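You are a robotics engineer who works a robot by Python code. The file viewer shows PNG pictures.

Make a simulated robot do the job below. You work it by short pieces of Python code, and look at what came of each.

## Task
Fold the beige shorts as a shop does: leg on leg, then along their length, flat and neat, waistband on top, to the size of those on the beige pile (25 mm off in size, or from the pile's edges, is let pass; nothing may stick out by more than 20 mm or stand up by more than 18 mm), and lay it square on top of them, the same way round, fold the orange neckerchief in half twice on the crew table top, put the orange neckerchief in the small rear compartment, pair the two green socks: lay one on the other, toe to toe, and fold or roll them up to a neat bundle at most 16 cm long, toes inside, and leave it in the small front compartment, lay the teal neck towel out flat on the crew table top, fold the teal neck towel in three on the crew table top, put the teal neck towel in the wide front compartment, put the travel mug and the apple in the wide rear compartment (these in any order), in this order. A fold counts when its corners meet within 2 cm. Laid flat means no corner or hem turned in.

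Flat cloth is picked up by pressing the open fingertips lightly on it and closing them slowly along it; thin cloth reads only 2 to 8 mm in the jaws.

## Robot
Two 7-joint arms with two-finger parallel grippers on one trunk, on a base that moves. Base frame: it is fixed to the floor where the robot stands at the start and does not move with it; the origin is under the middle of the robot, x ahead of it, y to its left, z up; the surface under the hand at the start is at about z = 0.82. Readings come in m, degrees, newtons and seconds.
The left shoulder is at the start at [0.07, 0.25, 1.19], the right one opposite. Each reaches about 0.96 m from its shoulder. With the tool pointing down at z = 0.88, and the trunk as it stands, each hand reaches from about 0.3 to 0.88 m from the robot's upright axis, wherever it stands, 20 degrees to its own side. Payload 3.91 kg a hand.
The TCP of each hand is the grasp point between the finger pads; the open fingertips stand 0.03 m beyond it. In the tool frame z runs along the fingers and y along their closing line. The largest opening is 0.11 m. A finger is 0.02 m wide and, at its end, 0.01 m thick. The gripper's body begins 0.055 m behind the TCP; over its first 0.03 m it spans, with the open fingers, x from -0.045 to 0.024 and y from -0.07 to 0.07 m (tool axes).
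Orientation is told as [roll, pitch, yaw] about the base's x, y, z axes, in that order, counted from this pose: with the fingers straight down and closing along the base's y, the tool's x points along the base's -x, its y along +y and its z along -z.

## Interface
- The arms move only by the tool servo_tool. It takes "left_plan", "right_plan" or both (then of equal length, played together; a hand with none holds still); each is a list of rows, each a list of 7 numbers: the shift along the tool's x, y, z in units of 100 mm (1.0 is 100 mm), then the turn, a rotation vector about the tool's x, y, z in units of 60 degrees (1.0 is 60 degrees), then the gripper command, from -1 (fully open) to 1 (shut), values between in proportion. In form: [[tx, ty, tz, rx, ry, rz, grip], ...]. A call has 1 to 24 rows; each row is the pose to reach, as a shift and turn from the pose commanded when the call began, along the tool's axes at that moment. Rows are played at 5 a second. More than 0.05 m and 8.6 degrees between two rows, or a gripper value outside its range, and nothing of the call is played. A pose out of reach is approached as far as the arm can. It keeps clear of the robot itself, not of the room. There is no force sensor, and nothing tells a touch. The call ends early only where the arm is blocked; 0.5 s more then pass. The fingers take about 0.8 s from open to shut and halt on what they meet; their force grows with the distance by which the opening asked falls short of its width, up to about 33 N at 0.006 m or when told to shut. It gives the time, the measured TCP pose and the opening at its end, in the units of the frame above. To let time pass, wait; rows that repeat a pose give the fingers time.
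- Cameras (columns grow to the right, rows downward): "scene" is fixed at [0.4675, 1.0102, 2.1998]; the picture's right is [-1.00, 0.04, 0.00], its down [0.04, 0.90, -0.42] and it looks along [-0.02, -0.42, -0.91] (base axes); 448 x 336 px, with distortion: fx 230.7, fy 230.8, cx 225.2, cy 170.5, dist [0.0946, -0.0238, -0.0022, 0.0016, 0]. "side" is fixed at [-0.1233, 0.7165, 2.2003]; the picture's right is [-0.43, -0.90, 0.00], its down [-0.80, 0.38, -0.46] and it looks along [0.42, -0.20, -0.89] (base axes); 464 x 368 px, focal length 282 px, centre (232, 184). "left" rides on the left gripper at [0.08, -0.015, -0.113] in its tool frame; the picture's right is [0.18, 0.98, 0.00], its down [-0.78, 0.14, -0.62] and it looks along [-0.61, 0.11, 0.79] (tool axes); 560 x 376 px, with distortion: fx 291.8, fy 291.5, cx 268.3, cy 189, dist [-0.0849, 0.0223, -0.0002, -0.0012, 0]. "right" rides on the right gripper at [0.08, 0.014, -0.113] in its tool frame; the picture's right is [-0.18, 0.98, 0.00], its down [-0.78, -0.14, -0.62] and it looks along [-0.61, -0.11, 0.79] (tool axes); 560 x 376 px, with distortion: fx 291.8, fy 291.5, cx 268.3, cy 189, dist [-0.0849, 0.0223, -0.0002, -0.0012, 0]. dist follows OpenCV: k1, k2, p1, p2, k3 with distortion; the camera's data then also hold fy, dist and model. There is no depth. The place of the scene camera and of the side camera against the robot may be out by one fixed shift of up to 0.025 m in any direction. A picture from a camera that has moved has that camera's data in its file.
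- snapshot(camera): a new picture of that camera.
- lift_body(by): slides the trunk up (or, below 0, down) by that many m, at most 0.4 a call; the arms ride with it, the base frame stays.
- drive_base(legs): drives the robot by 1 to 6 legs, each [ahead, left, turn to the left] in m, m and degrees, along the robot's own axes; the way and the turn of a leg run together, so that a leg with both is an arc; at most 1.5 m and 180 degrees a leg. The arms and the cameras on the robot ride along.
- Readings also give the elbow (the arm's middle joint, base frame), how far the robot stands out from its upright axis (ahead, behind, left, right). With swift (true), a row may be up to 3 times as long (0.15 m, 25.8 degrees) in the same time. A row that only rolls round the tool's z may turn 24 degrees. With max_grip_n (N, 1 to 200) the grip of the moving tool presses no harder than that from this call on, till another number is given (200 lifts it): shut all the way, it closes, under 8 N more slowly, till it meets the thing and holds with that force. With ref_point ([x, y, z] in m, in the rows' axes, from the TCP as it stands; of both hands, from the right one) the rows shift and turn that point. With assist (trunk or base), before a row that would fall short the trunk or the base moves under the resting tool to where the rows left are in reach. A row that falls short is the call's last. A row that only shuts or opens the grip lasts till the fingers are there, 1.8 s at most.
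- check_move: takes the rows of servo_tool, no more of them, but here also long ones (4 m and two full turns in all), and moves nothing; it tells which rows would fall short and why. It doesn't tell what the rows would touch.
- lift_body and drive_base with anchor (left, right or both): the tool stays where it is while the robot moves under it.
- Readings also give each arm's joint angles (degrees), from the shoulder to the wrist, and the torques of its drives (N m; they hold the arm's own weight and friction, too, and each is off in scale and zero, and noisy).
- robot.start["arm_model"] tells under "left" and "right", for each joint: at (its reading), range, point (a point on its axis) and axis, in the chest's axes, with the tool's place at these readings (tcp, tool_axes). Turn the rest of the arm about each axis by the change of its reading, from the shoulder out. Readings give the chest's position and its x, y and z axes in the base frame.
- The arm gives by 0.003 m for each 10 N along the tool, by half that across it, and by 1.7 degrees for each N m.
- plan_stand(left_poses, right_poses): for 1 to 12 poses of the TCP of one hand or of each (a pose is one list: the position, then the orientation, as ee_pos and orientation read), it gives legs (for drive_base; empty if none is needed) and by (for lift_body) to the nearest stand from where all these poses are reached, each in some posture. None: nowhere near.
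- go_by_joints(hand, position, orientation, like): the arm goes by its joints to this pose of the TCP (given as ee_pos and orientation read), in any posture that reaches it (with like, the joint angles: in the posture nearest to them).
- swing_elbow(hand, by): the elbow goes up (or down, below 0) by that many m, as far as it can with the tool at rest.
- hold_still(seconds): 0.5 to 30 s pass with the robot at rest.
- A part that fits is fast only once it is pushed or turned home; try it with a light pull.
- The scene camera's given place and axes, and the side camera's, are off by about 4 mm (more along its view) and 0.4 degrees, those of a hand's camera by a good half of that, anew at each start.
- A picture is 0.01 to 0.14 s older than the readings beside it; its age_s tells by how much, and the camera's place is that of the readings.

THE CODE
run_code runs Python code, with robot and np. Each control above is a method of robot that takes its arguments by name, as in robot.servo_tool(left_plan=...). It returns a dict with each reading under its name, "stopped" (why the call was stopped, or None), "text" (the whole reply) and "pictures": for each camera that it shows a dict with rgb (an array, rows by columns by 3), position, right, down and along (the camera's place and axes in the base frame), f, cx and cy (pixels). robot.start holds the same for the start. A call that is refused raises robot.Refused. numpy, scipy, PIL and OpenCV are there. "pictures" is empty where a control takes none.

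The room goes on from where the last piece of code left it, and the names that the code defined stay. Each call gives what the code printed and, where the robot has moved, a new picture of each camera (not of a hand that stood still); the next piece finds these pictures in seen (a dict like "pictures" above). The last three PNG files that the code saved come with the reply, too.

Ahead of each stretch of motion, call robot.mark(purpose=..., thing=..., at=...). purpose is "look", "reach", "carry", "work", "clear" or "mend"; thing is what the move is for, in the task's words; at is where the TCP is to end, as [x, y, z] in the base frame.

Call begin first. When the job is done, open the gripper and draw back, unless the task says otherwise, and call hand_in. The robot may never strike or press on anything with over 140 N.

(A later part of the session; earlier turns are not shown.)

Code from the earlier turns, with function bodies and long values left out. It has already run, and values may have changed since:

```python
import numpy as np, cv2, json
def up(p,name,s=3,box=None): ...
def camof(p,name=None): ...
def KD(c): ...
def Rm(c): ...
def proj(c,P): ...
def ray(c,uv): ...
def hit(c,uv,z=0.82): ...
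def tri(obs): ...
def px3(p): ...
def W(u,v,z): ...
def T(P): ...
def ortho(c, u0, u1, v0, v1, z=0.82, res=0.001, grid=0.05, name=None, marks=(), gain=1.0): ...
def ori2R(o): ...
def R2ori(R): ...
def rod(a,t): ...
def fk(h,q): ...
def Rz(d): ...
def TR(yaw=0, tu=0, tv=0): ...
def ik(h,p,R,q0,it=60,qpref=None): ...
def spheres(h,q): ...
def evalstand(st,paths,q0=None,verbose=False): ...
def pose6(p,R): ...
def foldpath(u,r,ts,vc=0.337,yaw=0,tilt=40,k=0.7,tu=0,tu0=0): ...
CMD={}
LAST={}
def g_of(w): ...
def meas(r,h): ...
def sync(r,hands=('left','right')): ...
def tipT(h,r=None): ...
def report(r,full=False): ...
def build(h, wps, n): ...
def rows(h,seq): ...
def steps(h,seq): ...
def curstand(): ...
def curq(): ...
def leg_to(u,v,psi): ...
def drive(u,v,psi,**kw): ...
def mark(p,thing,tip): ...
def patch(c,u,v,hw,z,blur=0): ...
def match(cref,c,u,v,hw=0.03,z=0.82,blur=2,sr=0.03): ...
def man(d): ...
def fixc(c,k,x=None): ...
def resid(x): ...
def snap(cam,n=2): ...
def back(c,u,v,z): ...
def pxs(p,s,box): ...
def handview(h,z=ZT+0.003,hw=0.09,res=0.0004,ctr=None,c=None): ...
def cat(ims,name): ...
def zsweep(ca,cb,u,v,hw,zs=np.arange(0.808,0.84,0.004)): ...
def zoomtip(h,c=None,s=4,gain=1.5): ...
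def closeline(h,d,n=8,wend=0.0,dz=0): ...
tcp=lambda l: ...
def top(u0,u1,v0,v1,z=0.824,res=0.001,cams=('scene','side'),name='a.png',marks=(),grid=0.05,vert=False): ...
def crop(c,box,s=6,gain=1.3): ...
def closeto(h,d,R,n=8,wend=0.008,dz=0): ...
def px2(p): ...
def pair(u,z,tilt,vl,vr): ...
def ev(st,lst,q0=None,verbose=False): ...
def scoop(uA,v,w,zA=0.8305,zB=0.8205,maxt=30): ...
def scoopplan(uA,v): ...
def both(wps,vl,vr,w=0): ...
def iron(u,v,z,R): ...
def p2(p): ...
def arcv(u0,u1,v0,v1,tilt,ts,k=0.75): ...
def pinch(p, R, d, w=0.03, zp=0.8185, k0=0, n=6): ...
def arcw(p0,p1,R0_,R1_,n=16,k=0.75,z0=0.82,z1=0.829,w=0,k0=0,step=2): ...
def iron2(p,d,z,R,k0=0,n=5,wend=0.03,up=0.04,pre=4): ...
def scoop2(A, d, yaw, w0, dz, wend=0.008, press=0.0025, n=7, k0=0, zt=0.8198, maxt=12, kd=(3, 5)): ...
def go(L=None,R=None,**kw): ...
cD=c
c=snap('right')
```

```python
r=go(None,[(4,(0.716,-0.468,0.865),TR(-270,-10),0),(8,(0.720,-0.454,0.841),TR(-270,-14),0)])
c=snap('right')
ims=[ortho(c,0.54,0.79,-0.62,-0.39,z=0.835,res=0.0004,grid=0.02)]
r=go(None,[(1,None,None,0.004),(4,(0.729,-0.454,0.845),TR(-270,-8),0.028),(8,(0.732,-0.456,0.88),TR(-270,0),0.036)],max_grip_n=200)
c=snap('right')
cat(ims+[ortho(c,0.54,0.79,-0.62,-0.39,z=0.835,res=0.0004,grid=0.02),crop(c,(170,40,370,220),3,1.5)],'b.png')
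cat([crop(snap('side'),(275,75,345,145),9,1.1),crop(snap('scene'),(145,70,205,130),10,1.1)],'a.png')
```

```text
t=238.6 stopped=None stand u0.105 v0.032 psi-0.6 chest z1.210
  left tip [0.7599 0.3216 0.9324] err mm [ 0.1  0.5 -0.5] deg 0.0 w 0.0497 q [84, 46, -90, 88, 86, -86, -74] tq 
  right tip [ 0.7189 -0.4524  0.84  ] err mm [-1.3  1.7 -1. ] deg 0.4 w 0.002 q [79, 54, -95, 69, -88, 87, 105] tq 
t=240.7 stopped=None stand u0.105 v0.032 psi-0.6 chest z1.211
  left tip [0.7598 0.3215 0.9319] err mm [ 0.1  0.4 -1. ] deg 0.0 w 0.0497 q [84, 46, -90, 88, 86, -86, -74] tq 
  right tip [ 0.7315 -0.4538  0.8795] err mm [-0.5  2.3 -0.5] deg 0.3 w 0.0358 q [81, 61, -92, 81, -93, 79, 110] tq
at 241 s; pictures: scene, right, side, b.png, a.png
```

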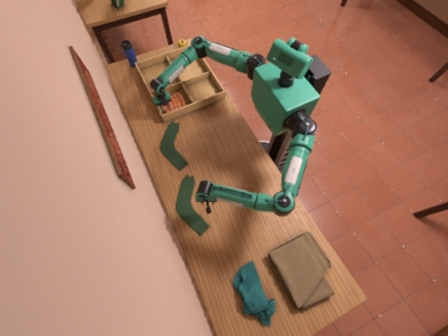

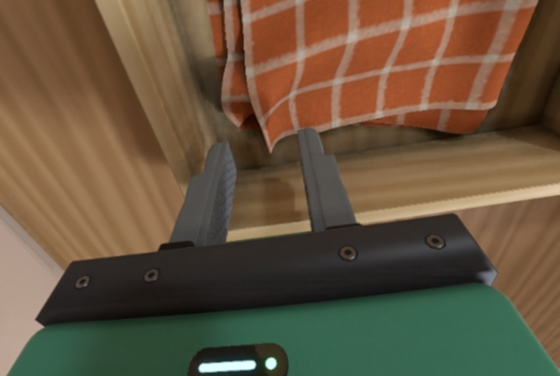

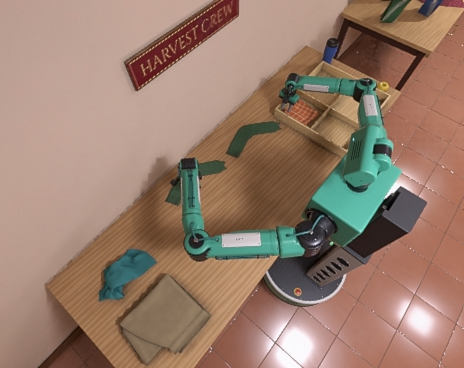

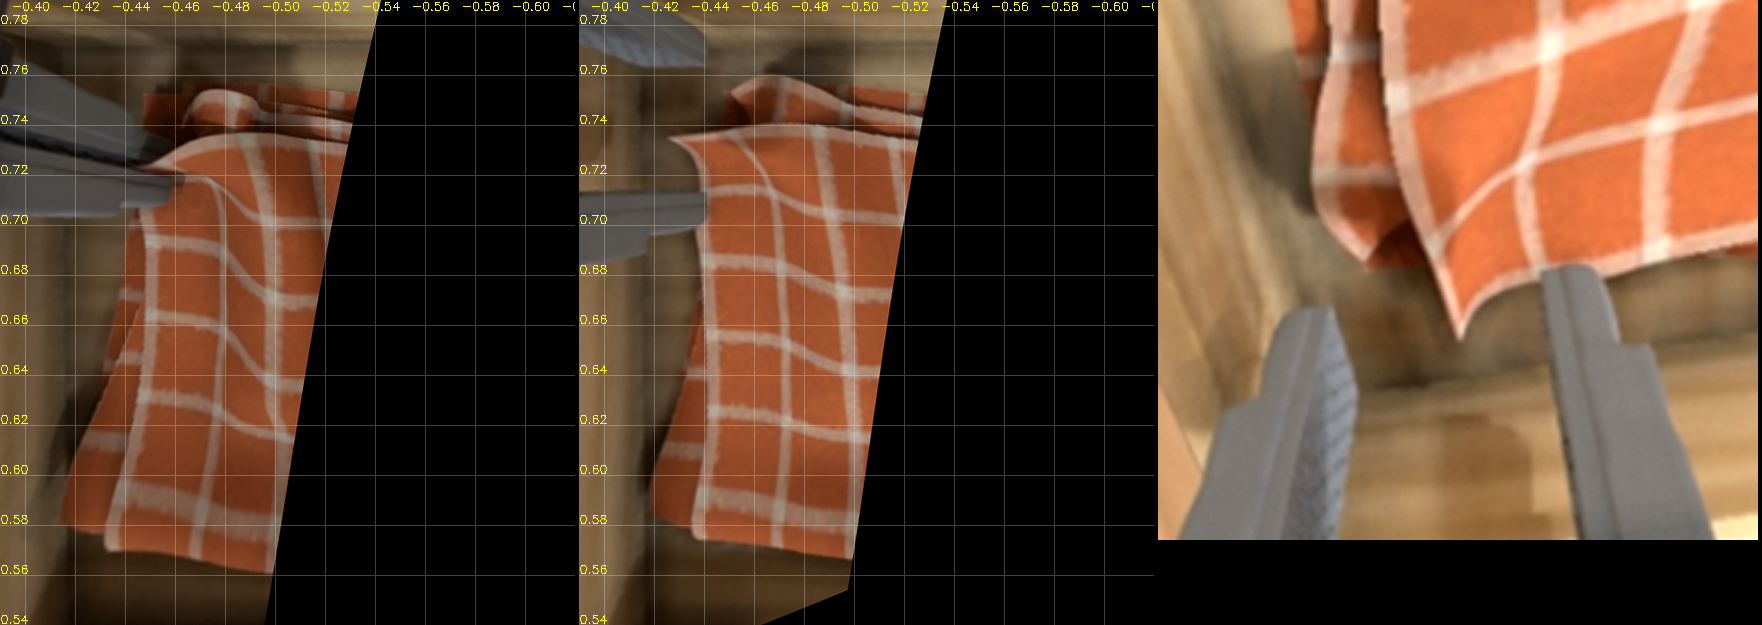

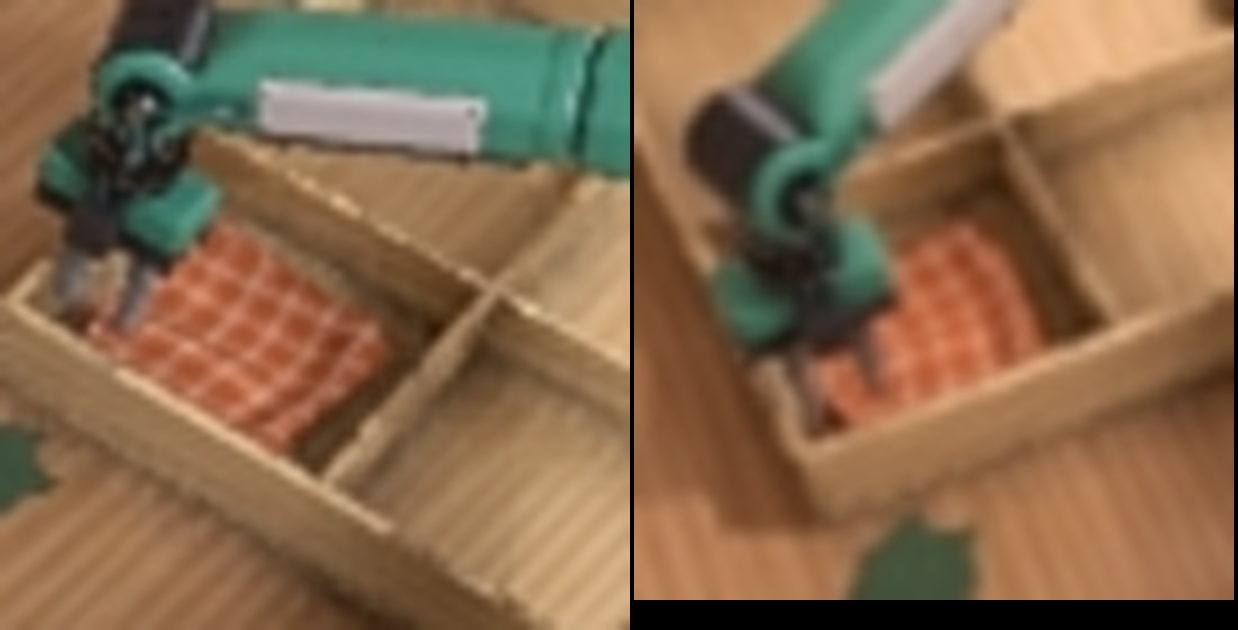

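```python
sync(LAST);CMD['left'][2]=0.05;CMD['right'][2]=0.036
o=iron2((0.700,-0.453),(1,0),0.8335,TR(-270,2),wend=0.036,up=0.045,pre=4,n=6);o[0]=(4,(0.698,-0.453,0.868),TR(-270,2),0)
r=go(None,o)
cE=snap('right')
cat([ortho(cE,0.54,0.79,-0.62,-0.39,z=0.835,res=0.0004,grid=0.02),crop(cE,(170,40,370,220),3,1.5)],'b.png')
```

```text
t=245.4 stopped=None stand u0.105 v0.032 psi-0.6 chest z1.215
  left tip [0.7597 0.3214 0.932 ] err mm [-0.2 -0.1  0.1] deg 0.0 w 0.0497 q [84, 46, -90, 88, 86, -86, -74] tq 
  right tip [ 0.7158 -0.4549  0.8758] err mm [-2.1 -1.9 -2.7] deg 0.1 w 0.0359 q [79, 64, -92, 85, -95, 76, 112] tq
at 245 s; pictures: scene, right, side, b.png
```

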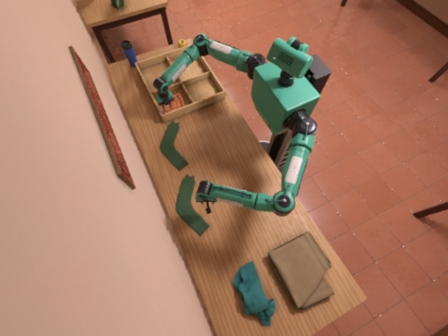

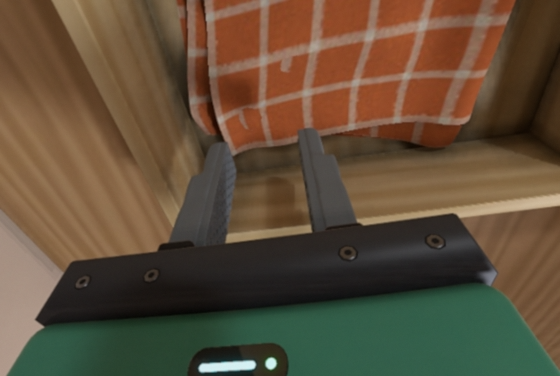

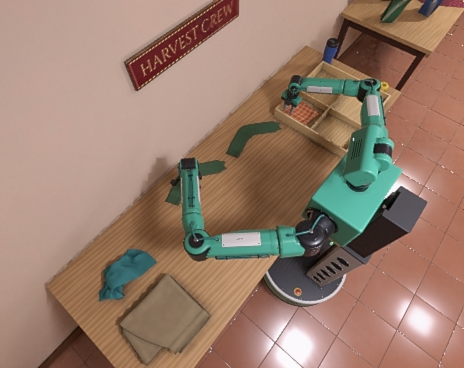

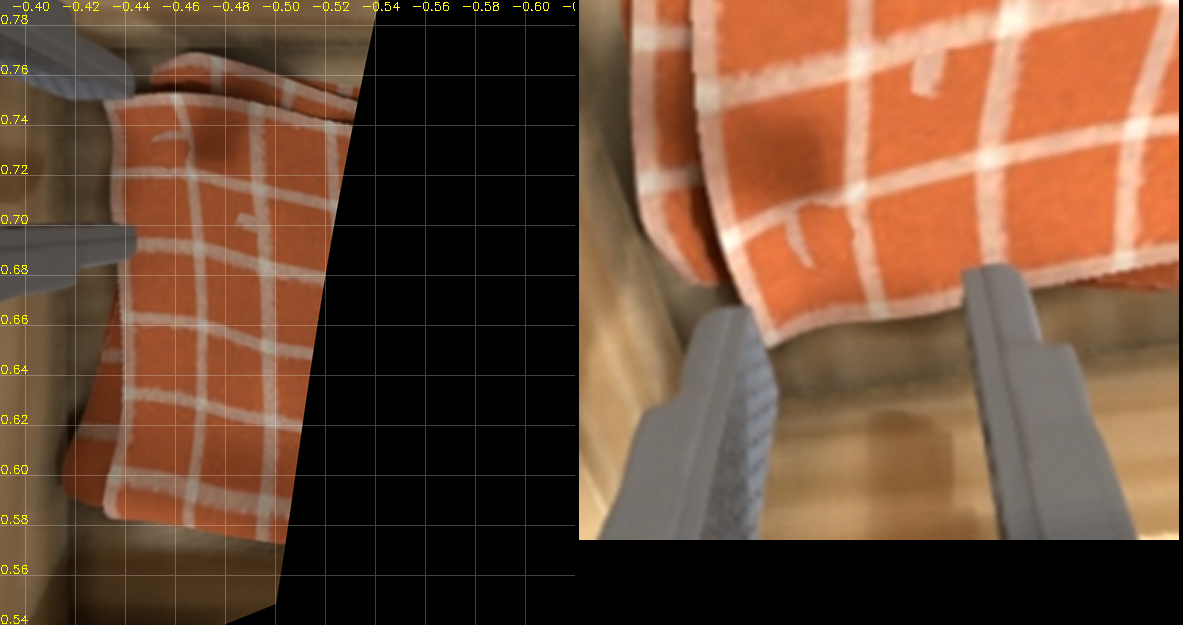

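```python
print(tipT('left'),tipT('right'))
```

```text
[0.7598 0.3215 0.9319] [ 0.718  -0.453   0.8785]
at 245 s; pictures: none, as the robot has not moved
```

```python
top(0.2,1.0,-0.7,0.6,z=0.824,res=0.0016,name='a.png')
cs=[snap(k) for k in('left','right')]
cat([c['rgb'] for c in cs],'b.png')
cat([cv2.resize(snap(k)['rgb'],None,fx=2,fy=2,interpolation=cv2.INTER_CUBIC) for k in('scene','side')],'c.png')
```

```text
at 245 s; pictures: a.png, b.png, c.png
```

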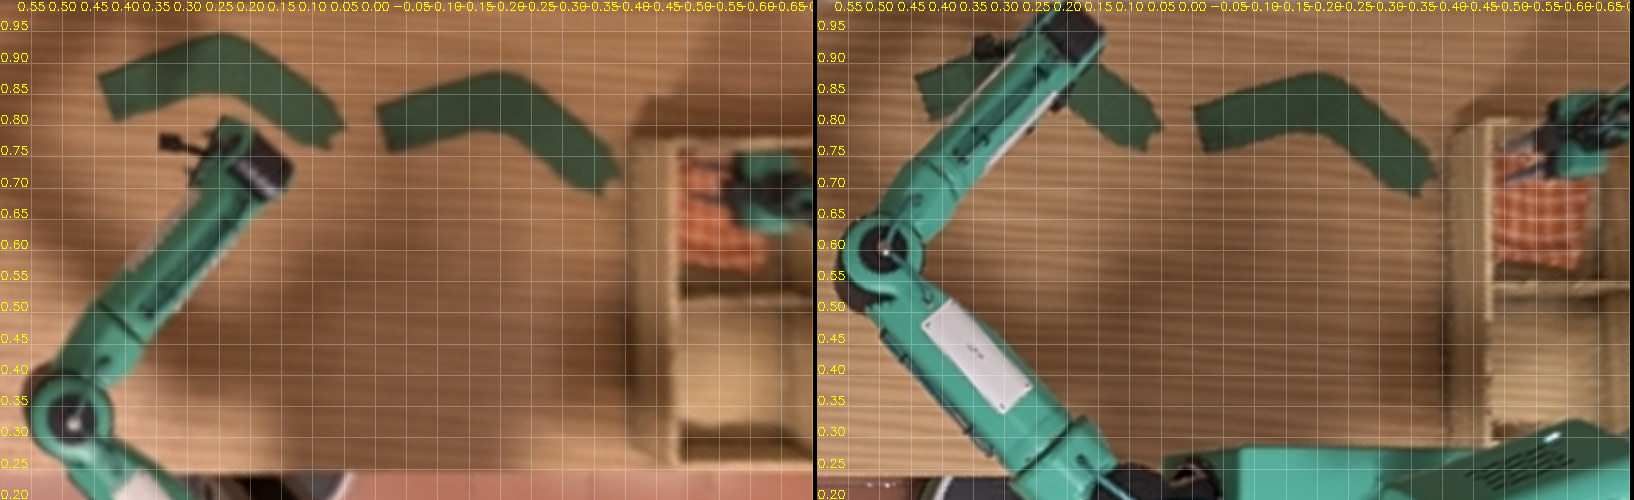

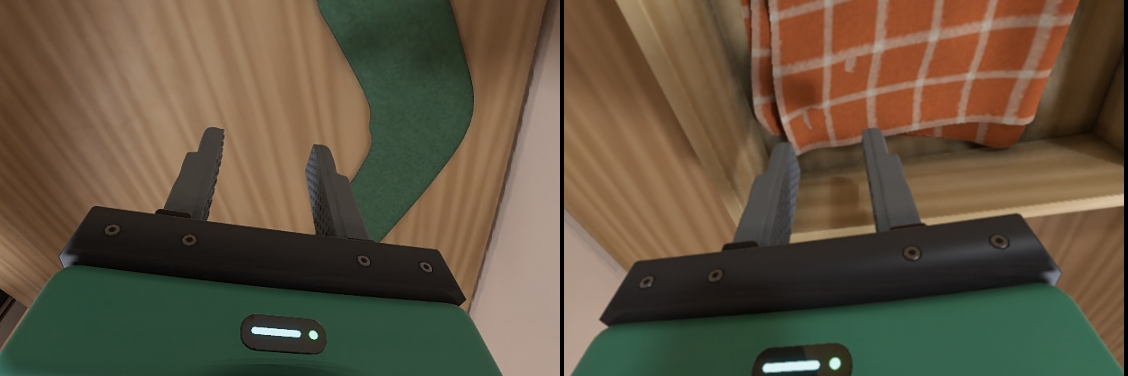

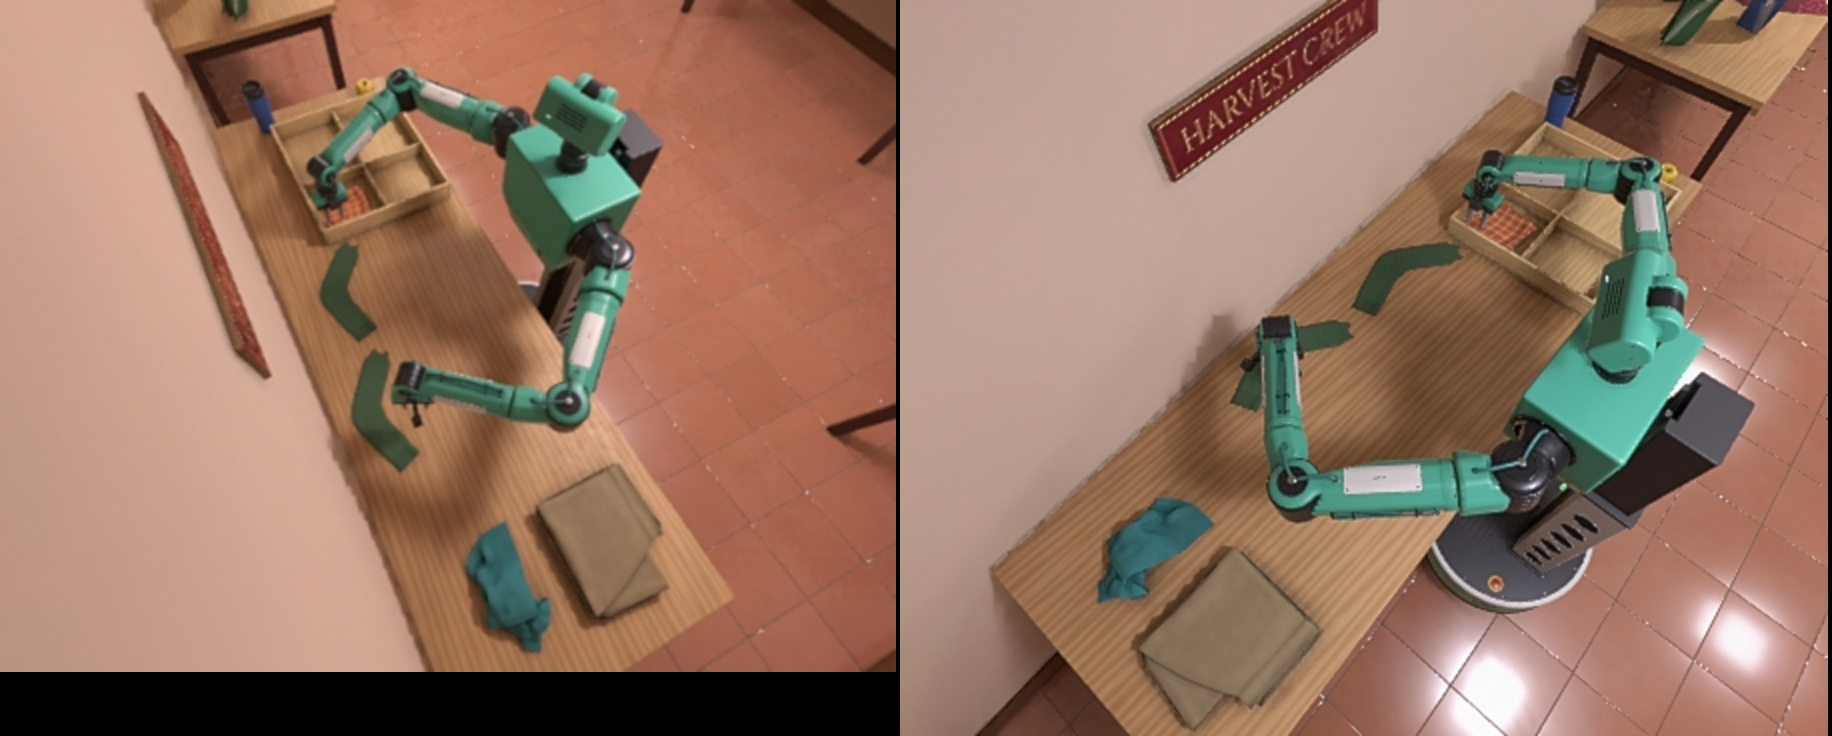

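```python
top(0.25,0.95,0.6,1.1,z=0.856,res=0.0008,name='a.png')
cr=snap('right');cl=snap('left')
cat([handview('right',z=0.836,hw=0.12,res=0.0004,ctr=(0.68,-0.52),c=cr),ortho(cl,0.72,1.0,0.15,0.55,z=0.823,res=0.0005,grid=0.02)],'b.png')
```

```text
at 245 s; pictures: a.png, b.png
```

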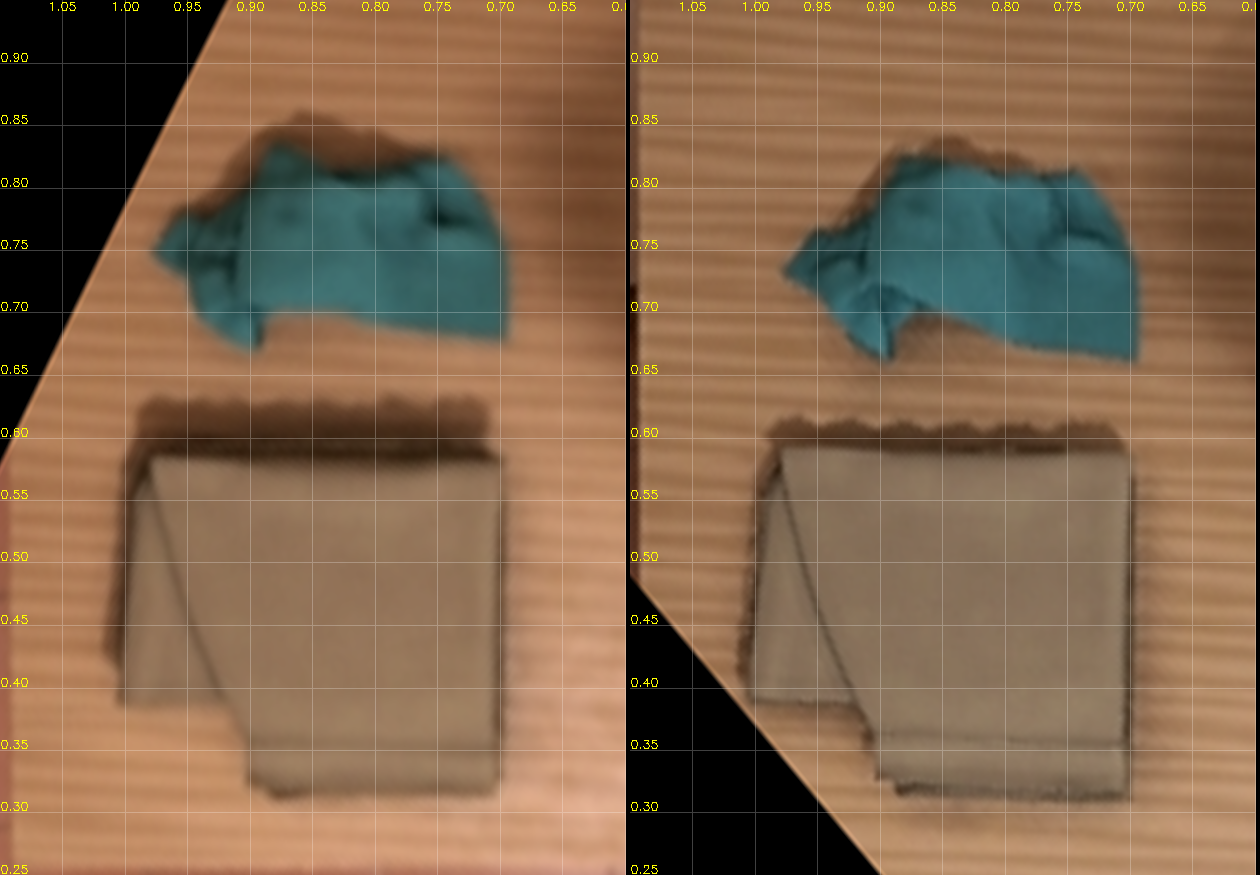

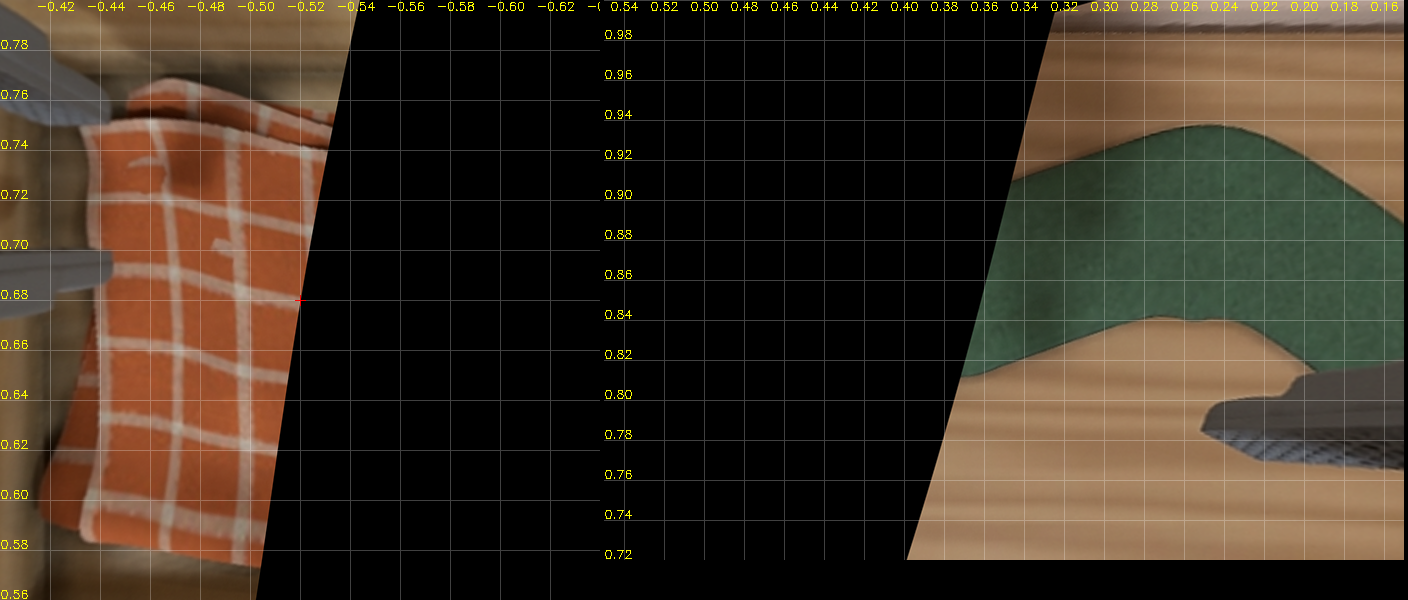

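```python
print(CMD['left'][2],CMD['right'][2])
Lw=[(7,(0.78,0.20,0.935),TR(-60),0.045),(14,(0.795,0.0,0.91),TR(5),0.04),(18,(0.80,-0.045,0.88),TR(15),0.035)]
Rw=[(4,(0.718,-0.455,0.93),TR(-235),0.036),(8,(0.725,-0.42,0.945),TR(-165),0.036),(12,(0.74,-0.36,0.935),TR(-95),0.036),(16,(0.752,-0.32,0.895),TR(-45),0.035),(18,(0.755,-0.315,0.88),TR(-40),0.035)]
s=go(Lw,Rw,dry=True,swift=True)
```

```text
0.05 0.036
steps {'left': [0.034, 11.122], 'right': [0.017, 19.323]} n 18
model err,arm gap,chest gap,margin [0.0, 0.139, 0.27, 20.0]
right hand would fall short: row 13, 14, 15, 16, 17, 18 (row 13: joint 6, 7 at its end (1 is at the shoulder); short by 0.005 m and 107.0 degrees; another posture of the arm reaches the last pose; with assist the robot looks for a place from which the rows are in reach)
at 245 s; pictures: scene, side
```

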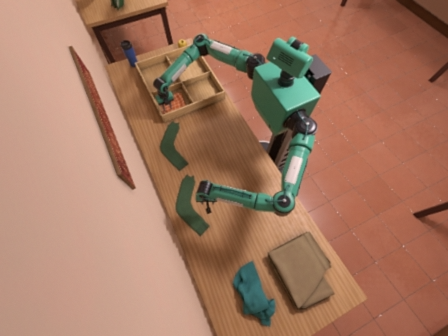

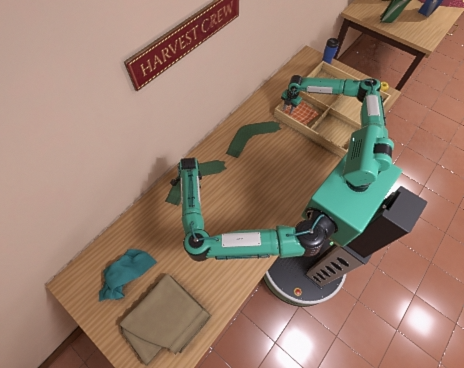

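```python
mark('reach','green sock',(0.755,-0.315,0.88))
Lw=[(7,(0.78,0.20,0.935),TR(-65),0.045)]
Rw=[(4,(0.718,-0.457,0.922),TR(-232),0.036),(7,(0.722,-0.45,0.935),TR(-180),0.036)]
go(Lw,Rw,swift=True)
cn=snap('right')
Lw=[(7,(0.795,0.0,0.91),TR(0),0.04),(11,(0.80,-0.045,0.88),TR(15),0.035)]
Rw=[(4,(0.735,-0.385,0.938),TR(-120),0.036),(8,(0.75,-0.325,0.905),TR(-55),0.035),(11,(0.755,-0.315,0.88),TR(-40),0.035)]
go(Lw,Rw,swift=True)
cl=snap('left');cr=snap('right')
cat([ortho(cn,0.56,0.80,-0.62,-0.40,z=0.836,res=0.0004,grid=0.02),cv2.resize(cn['rgb'],None,fx=1.5,fy=1.5)],'a.png')
cat([ortho(cl,0.70,0.92,-0.22,0.08,z=0.823,res=0.0004,grid=0.02),ortho(cr,0.66,0.92,-0.44,-0.16,z=0.823,res=0.0004,grid=0.02)],'b.png')
```

```text
t=248.0 stopped=None stand u0.105 v0.032 psi-0.6 chest z1.213
  left tip [0.781  0.2009 0.9339] err mm [ 1.   0.8 -1.1] deg 0.2 w 0.0452 q [84, 32, -88, 82, 85, -88, -14] tq 
  right tip [ 0.7216 -0.4515  0.9328] err mm [-0.6 -1.6 -2.2] deg 0.5 w 0.0359 q [86, 64, -92, 85, -92, 83, 21] tq 
t=251.3 stopped=None stand u0.105 v0.032 psi-0.6 chest z1.213
  left tip [ 0.801  -0.0427  0.8779] err mm [ 0.9  2.1 -2.1] deg 0.4 w 0.0345 q [79, -2, -88, 52, 79, -85, 70] tq 
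  right tip [ 0.7535 -0.3169  0.8785] err mm [-1.7 -2.1 -1.5] deg 0.3 w 0.0349 q [82, 50, -94, 85, -95, 79, -104] tq
at 251 s; pictures: scene, right, left, side, a.png, b.png
```

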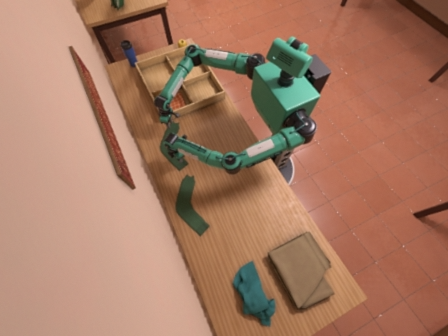

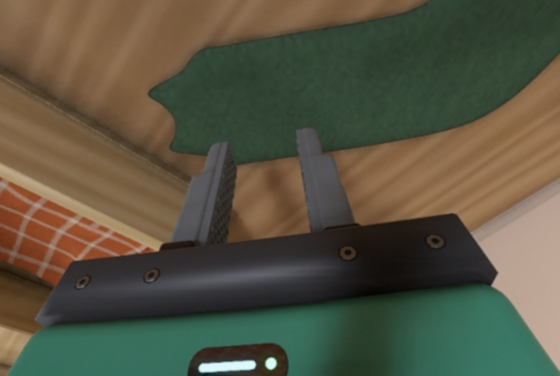

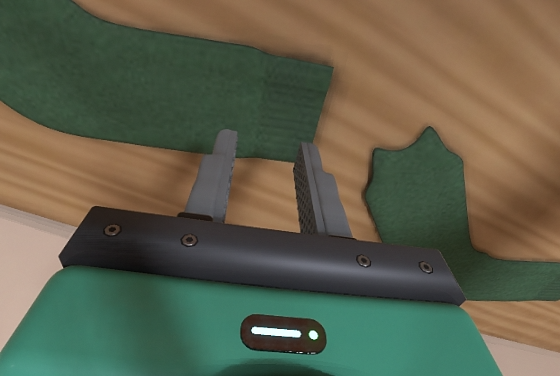

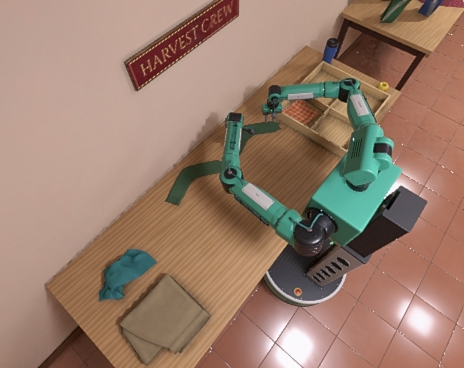

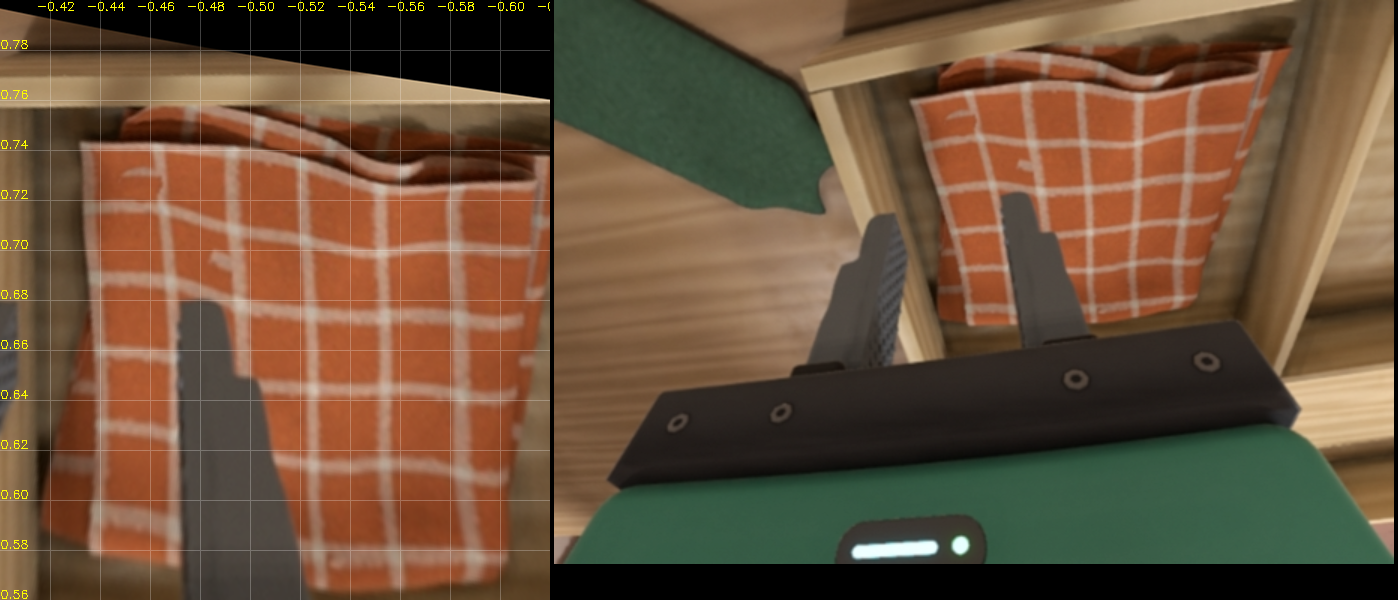

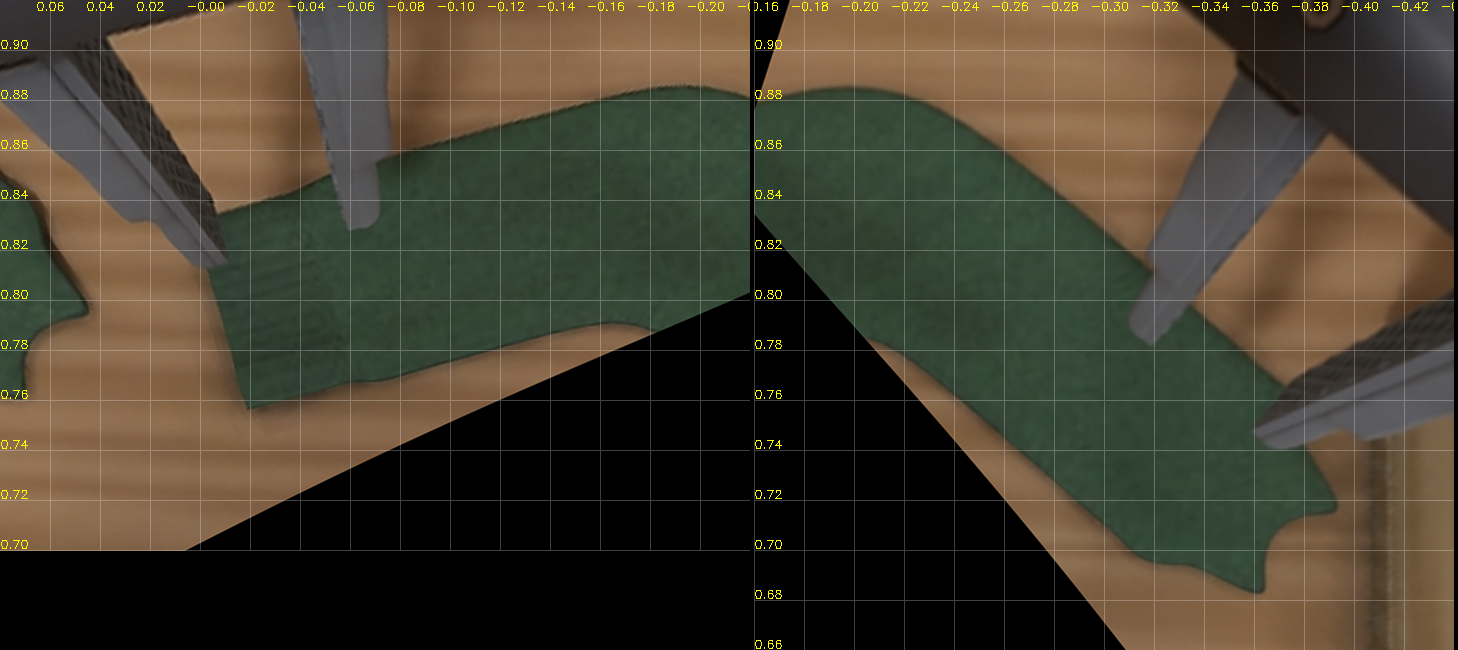

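```python
pL=np.array([0.797,-0.045]);pR=np.array([0.745,-0.322]);zp=0.8195
def sl(p,R): 
    o=[(3,(*p,zp+0.01),R,0.035),(6,(*p,zp),R,0.035),(7,None,None,None)]
    for k,d in((11,(-0.06,0.01)),(14,(-0.115,0.06)),(20,(-0.17,0.16))): o.append((k,(*(p+d),zp),R,0.035))
    return o+[(21,None,None,None),(24,(*(p+(-0.17,0.16)),0.865),R,0.035)]
Lw=sl(pL,TR(15));Rw=sl(pR,TR(-40))
go(Lw,Rw,dry=True)
mark('work','green sock',(*(pR+(-0.17,0.16)),0.865))
go(Lw,Rw)
cl1=snap('left');cr1=snap('right')
cat([ortho(cl1,0.53,0.80,-0.08,0.24,z=0.822,res=0.0004,grid=0.02),ortho(cr1,0.49,0.76,-0.28,0.02,z=0.822,res=0.0004,grid=0.02)],'b.png')
```

```text
steps {'left': [0.027, 0.0], 'right': [0.027, 0.0]} n 24
model err,arm gap,chest gap,margin [0.0, 0.142, 0.239, 19.0]
every row is in reach
t=257.0 stopped=None stand u0.105 v0.032 psi-0.6 chest z1.213
  left tip [0.6269 0.1159 0.8645] err mm [-0.1  0.8 -0.5] deg 0.3 w 0.0345 q [76, 31, -92, 107, 75, -85, 92] tq 
  right tip [ 0.575  -0.1637  0.8641] err mm [-0.1 -1.9 -0.9] deg 0.3 w 0.0349 q [77, 49, -96, 120, -106, 80, -67] tq
at 257 s; pictures: scene, right, left, side, b.png
```

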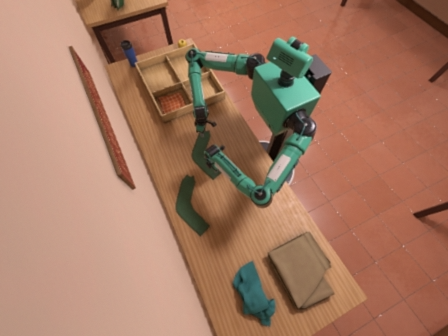

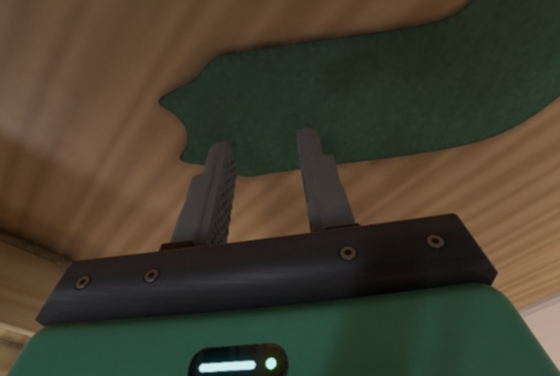

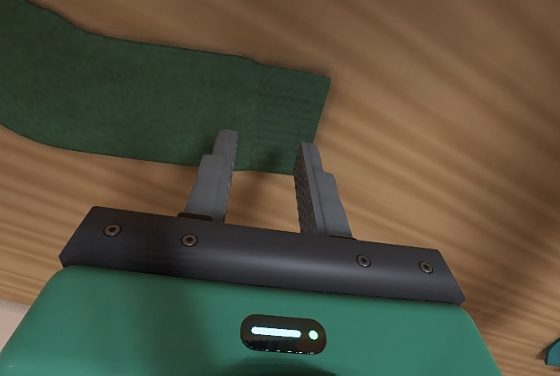

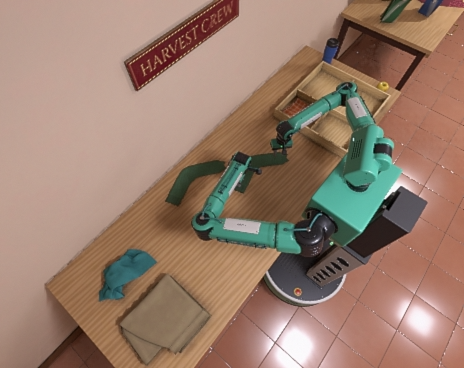

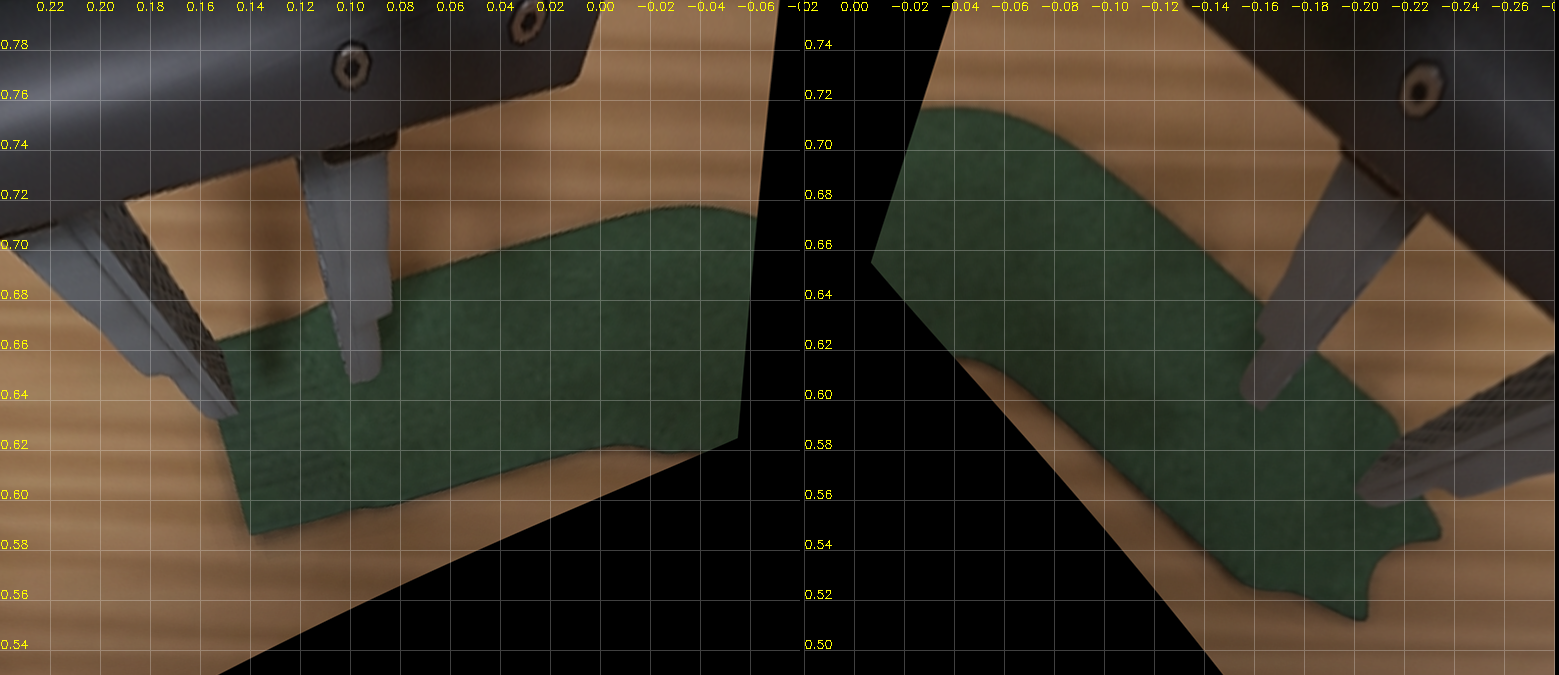

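```python
Bc=np.array([[0.663,0.160],[0.586,0.140]]);Bt=np.array([[0.545,-0.234],[0.512,-0.204]])
Lw=[(5,(0.73,0.26,0.895),TR(17),0.033),(11,(0.85,0.402,0.872),TR(19),0.03)]
Rw=[(5,(0.69,-0.04,0.895),TR(-37),0.033),(11,(0.808,0.098,0.868),TR(-35),0.03)]
go(Lw,Rw,dry=True)
mark('reach','green sock',(0.85,0.402,0.872))
go(Lw,Rw)
cl=snap('left');cr=snap('right')
cat([ortho(cl,0.76,0.98,0.20,0.48,z=0.822,res=0.0004,grid=0.02),ortho(cr,0.73,0.98,0.0,0.30,z=0.822,res=0.0004,grid=0.02)],'b.png')
```

```text
steps {'left': [0.042, 0.47], 'right': [0.04, 0.715]} n 11
model err,arm gap,chest gap,margin [0.0, 0.151, 0.253, 19.0]
every row is in reach
t=260.9 stopped=None stand u0.105 v0.032 psi-0.6 chest z1.215
  left tip [0.8482 0.4056 0.8736] err mm [-1.7  3.5  1.6] deg 0.3 w 0.0306 q [79, 39, -87, 60, 84, -82, 40] tq 
  right tip [0.8046 0.0973 0.868 ] err mm [-3.5 -0.7  0. ] deg 0.3 w 0.0305 q [80, -1, -93, 52, -97, 82, -91] tq
at 261 s; pictures: scene, right, left, side, b.png
```

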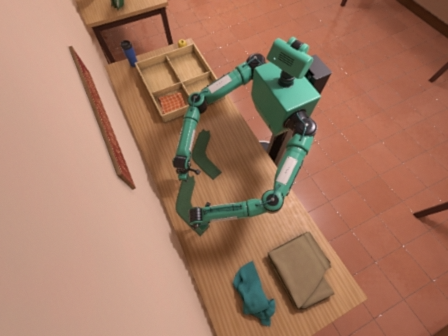

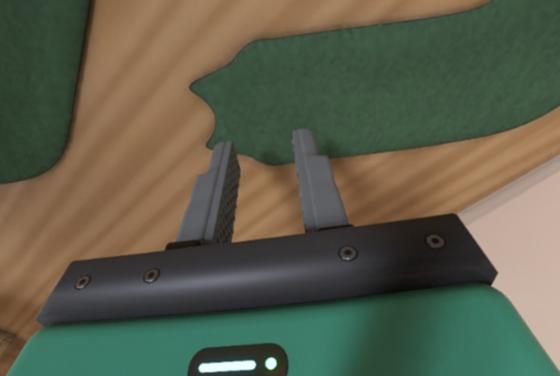

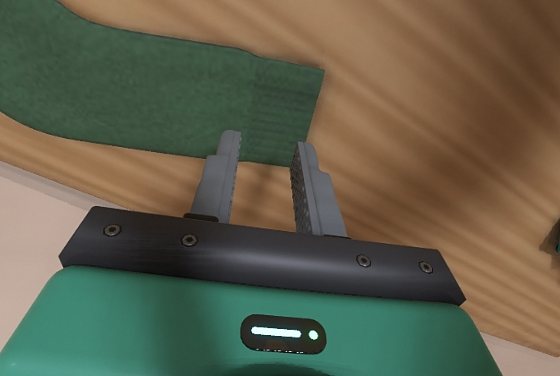

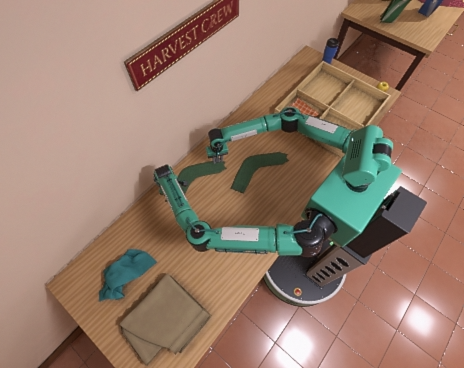

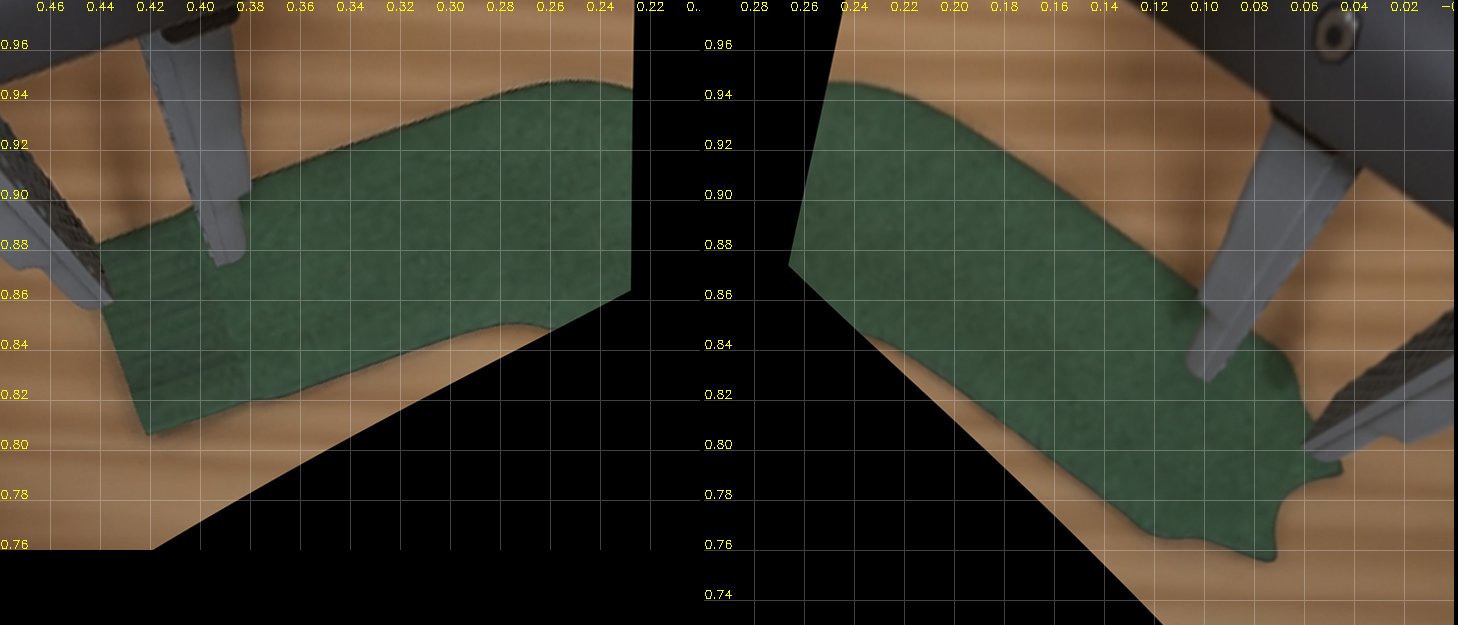

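```python
Ac=np.array([[0.881,0.446],[0.806,0.421]]);At=np.array([[0.791,0.045],[0.756,0.072]])
A_=np.vstack([Ac,At]);B_=np.vstack([Bc,Bt]);a0=A_.mean(0);b0=B_.mean(0)
H=(A_-a0).T@(B_-b0);th=np.arctan2(H[0,1]-H[1,0],H[0,0]+H[1,1]);R2=np.array([[np.cos(th),-np.sin(th)],[np.sin(th),np.cos(th)]])
AB=lambda p:(np.array(p)-a0)@R2.T+b0
print(np.degrees(th),(AB(A_)-B_).round(4),AB((0.947,0.25)))
eL=np.array([-0.32,0.947]);fR=np.array([0.58,0.815])
pL=Ac.mean(0)-eL*0.027;pR=np.array([0.781,0.067])+fR*0.027
gL=pL-eL*0.015;gR=pR+fR*0.015
tL,tR=AB(gL),AB(gR);ch=(tL-tR)/np.linalg.norm(tL-tR);nn=np.array([ch[1],-ch[0]]);rr=(AB((0.945,0.228))-tR)@nn
print(gL,gR,tL,tR,nn,rr)
yL,yR=18.7,-35.4
Lw=pinch(pL,TR(yL),-eL*0.015,w=0.03);Rw=pinch(pR,TR(yR),fR*0.015,w=0.03)
mark('reach','green sock',(*gL,0.8185))
go(Lw,Rw)
cat([zoomtip('left',s=3),zoomtip('right',s=3)],'a.png')
```

```text
-4.010649637519143 [[-0.0002 -0.0001]
 [ 0.0002  0.0002]
 [-0.      0.0002]
 [-0.     -0.0004]] [ 0.7149 -0.0402]
[0.8569 0.3937] [0.8054 0.1012] [0.6352 0.1095] [ 0.5632 -0.1787] [ 0.9702 -0.2421] 0.1155026720007828
t=263.5 stopped=None stand u0.105 v0.032 psi-0.6 chest z1.212
  left tip [0.8573 0.3964 0.8226] err mm [0.3 2.6 4.1] deg 0.5 w 0.0044 q [76, 35, -89, 54, 84, -77, 39] tq 
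  right tip [0.8039 0.1002 0.8227] err mm [-1.6 -1.   4.2] deg 0.4 w 0.0024 q [77, -3, -94, 48, -98, 78, -93] tq
at 264 s; pictures: scene, right, left, side, a.png
```

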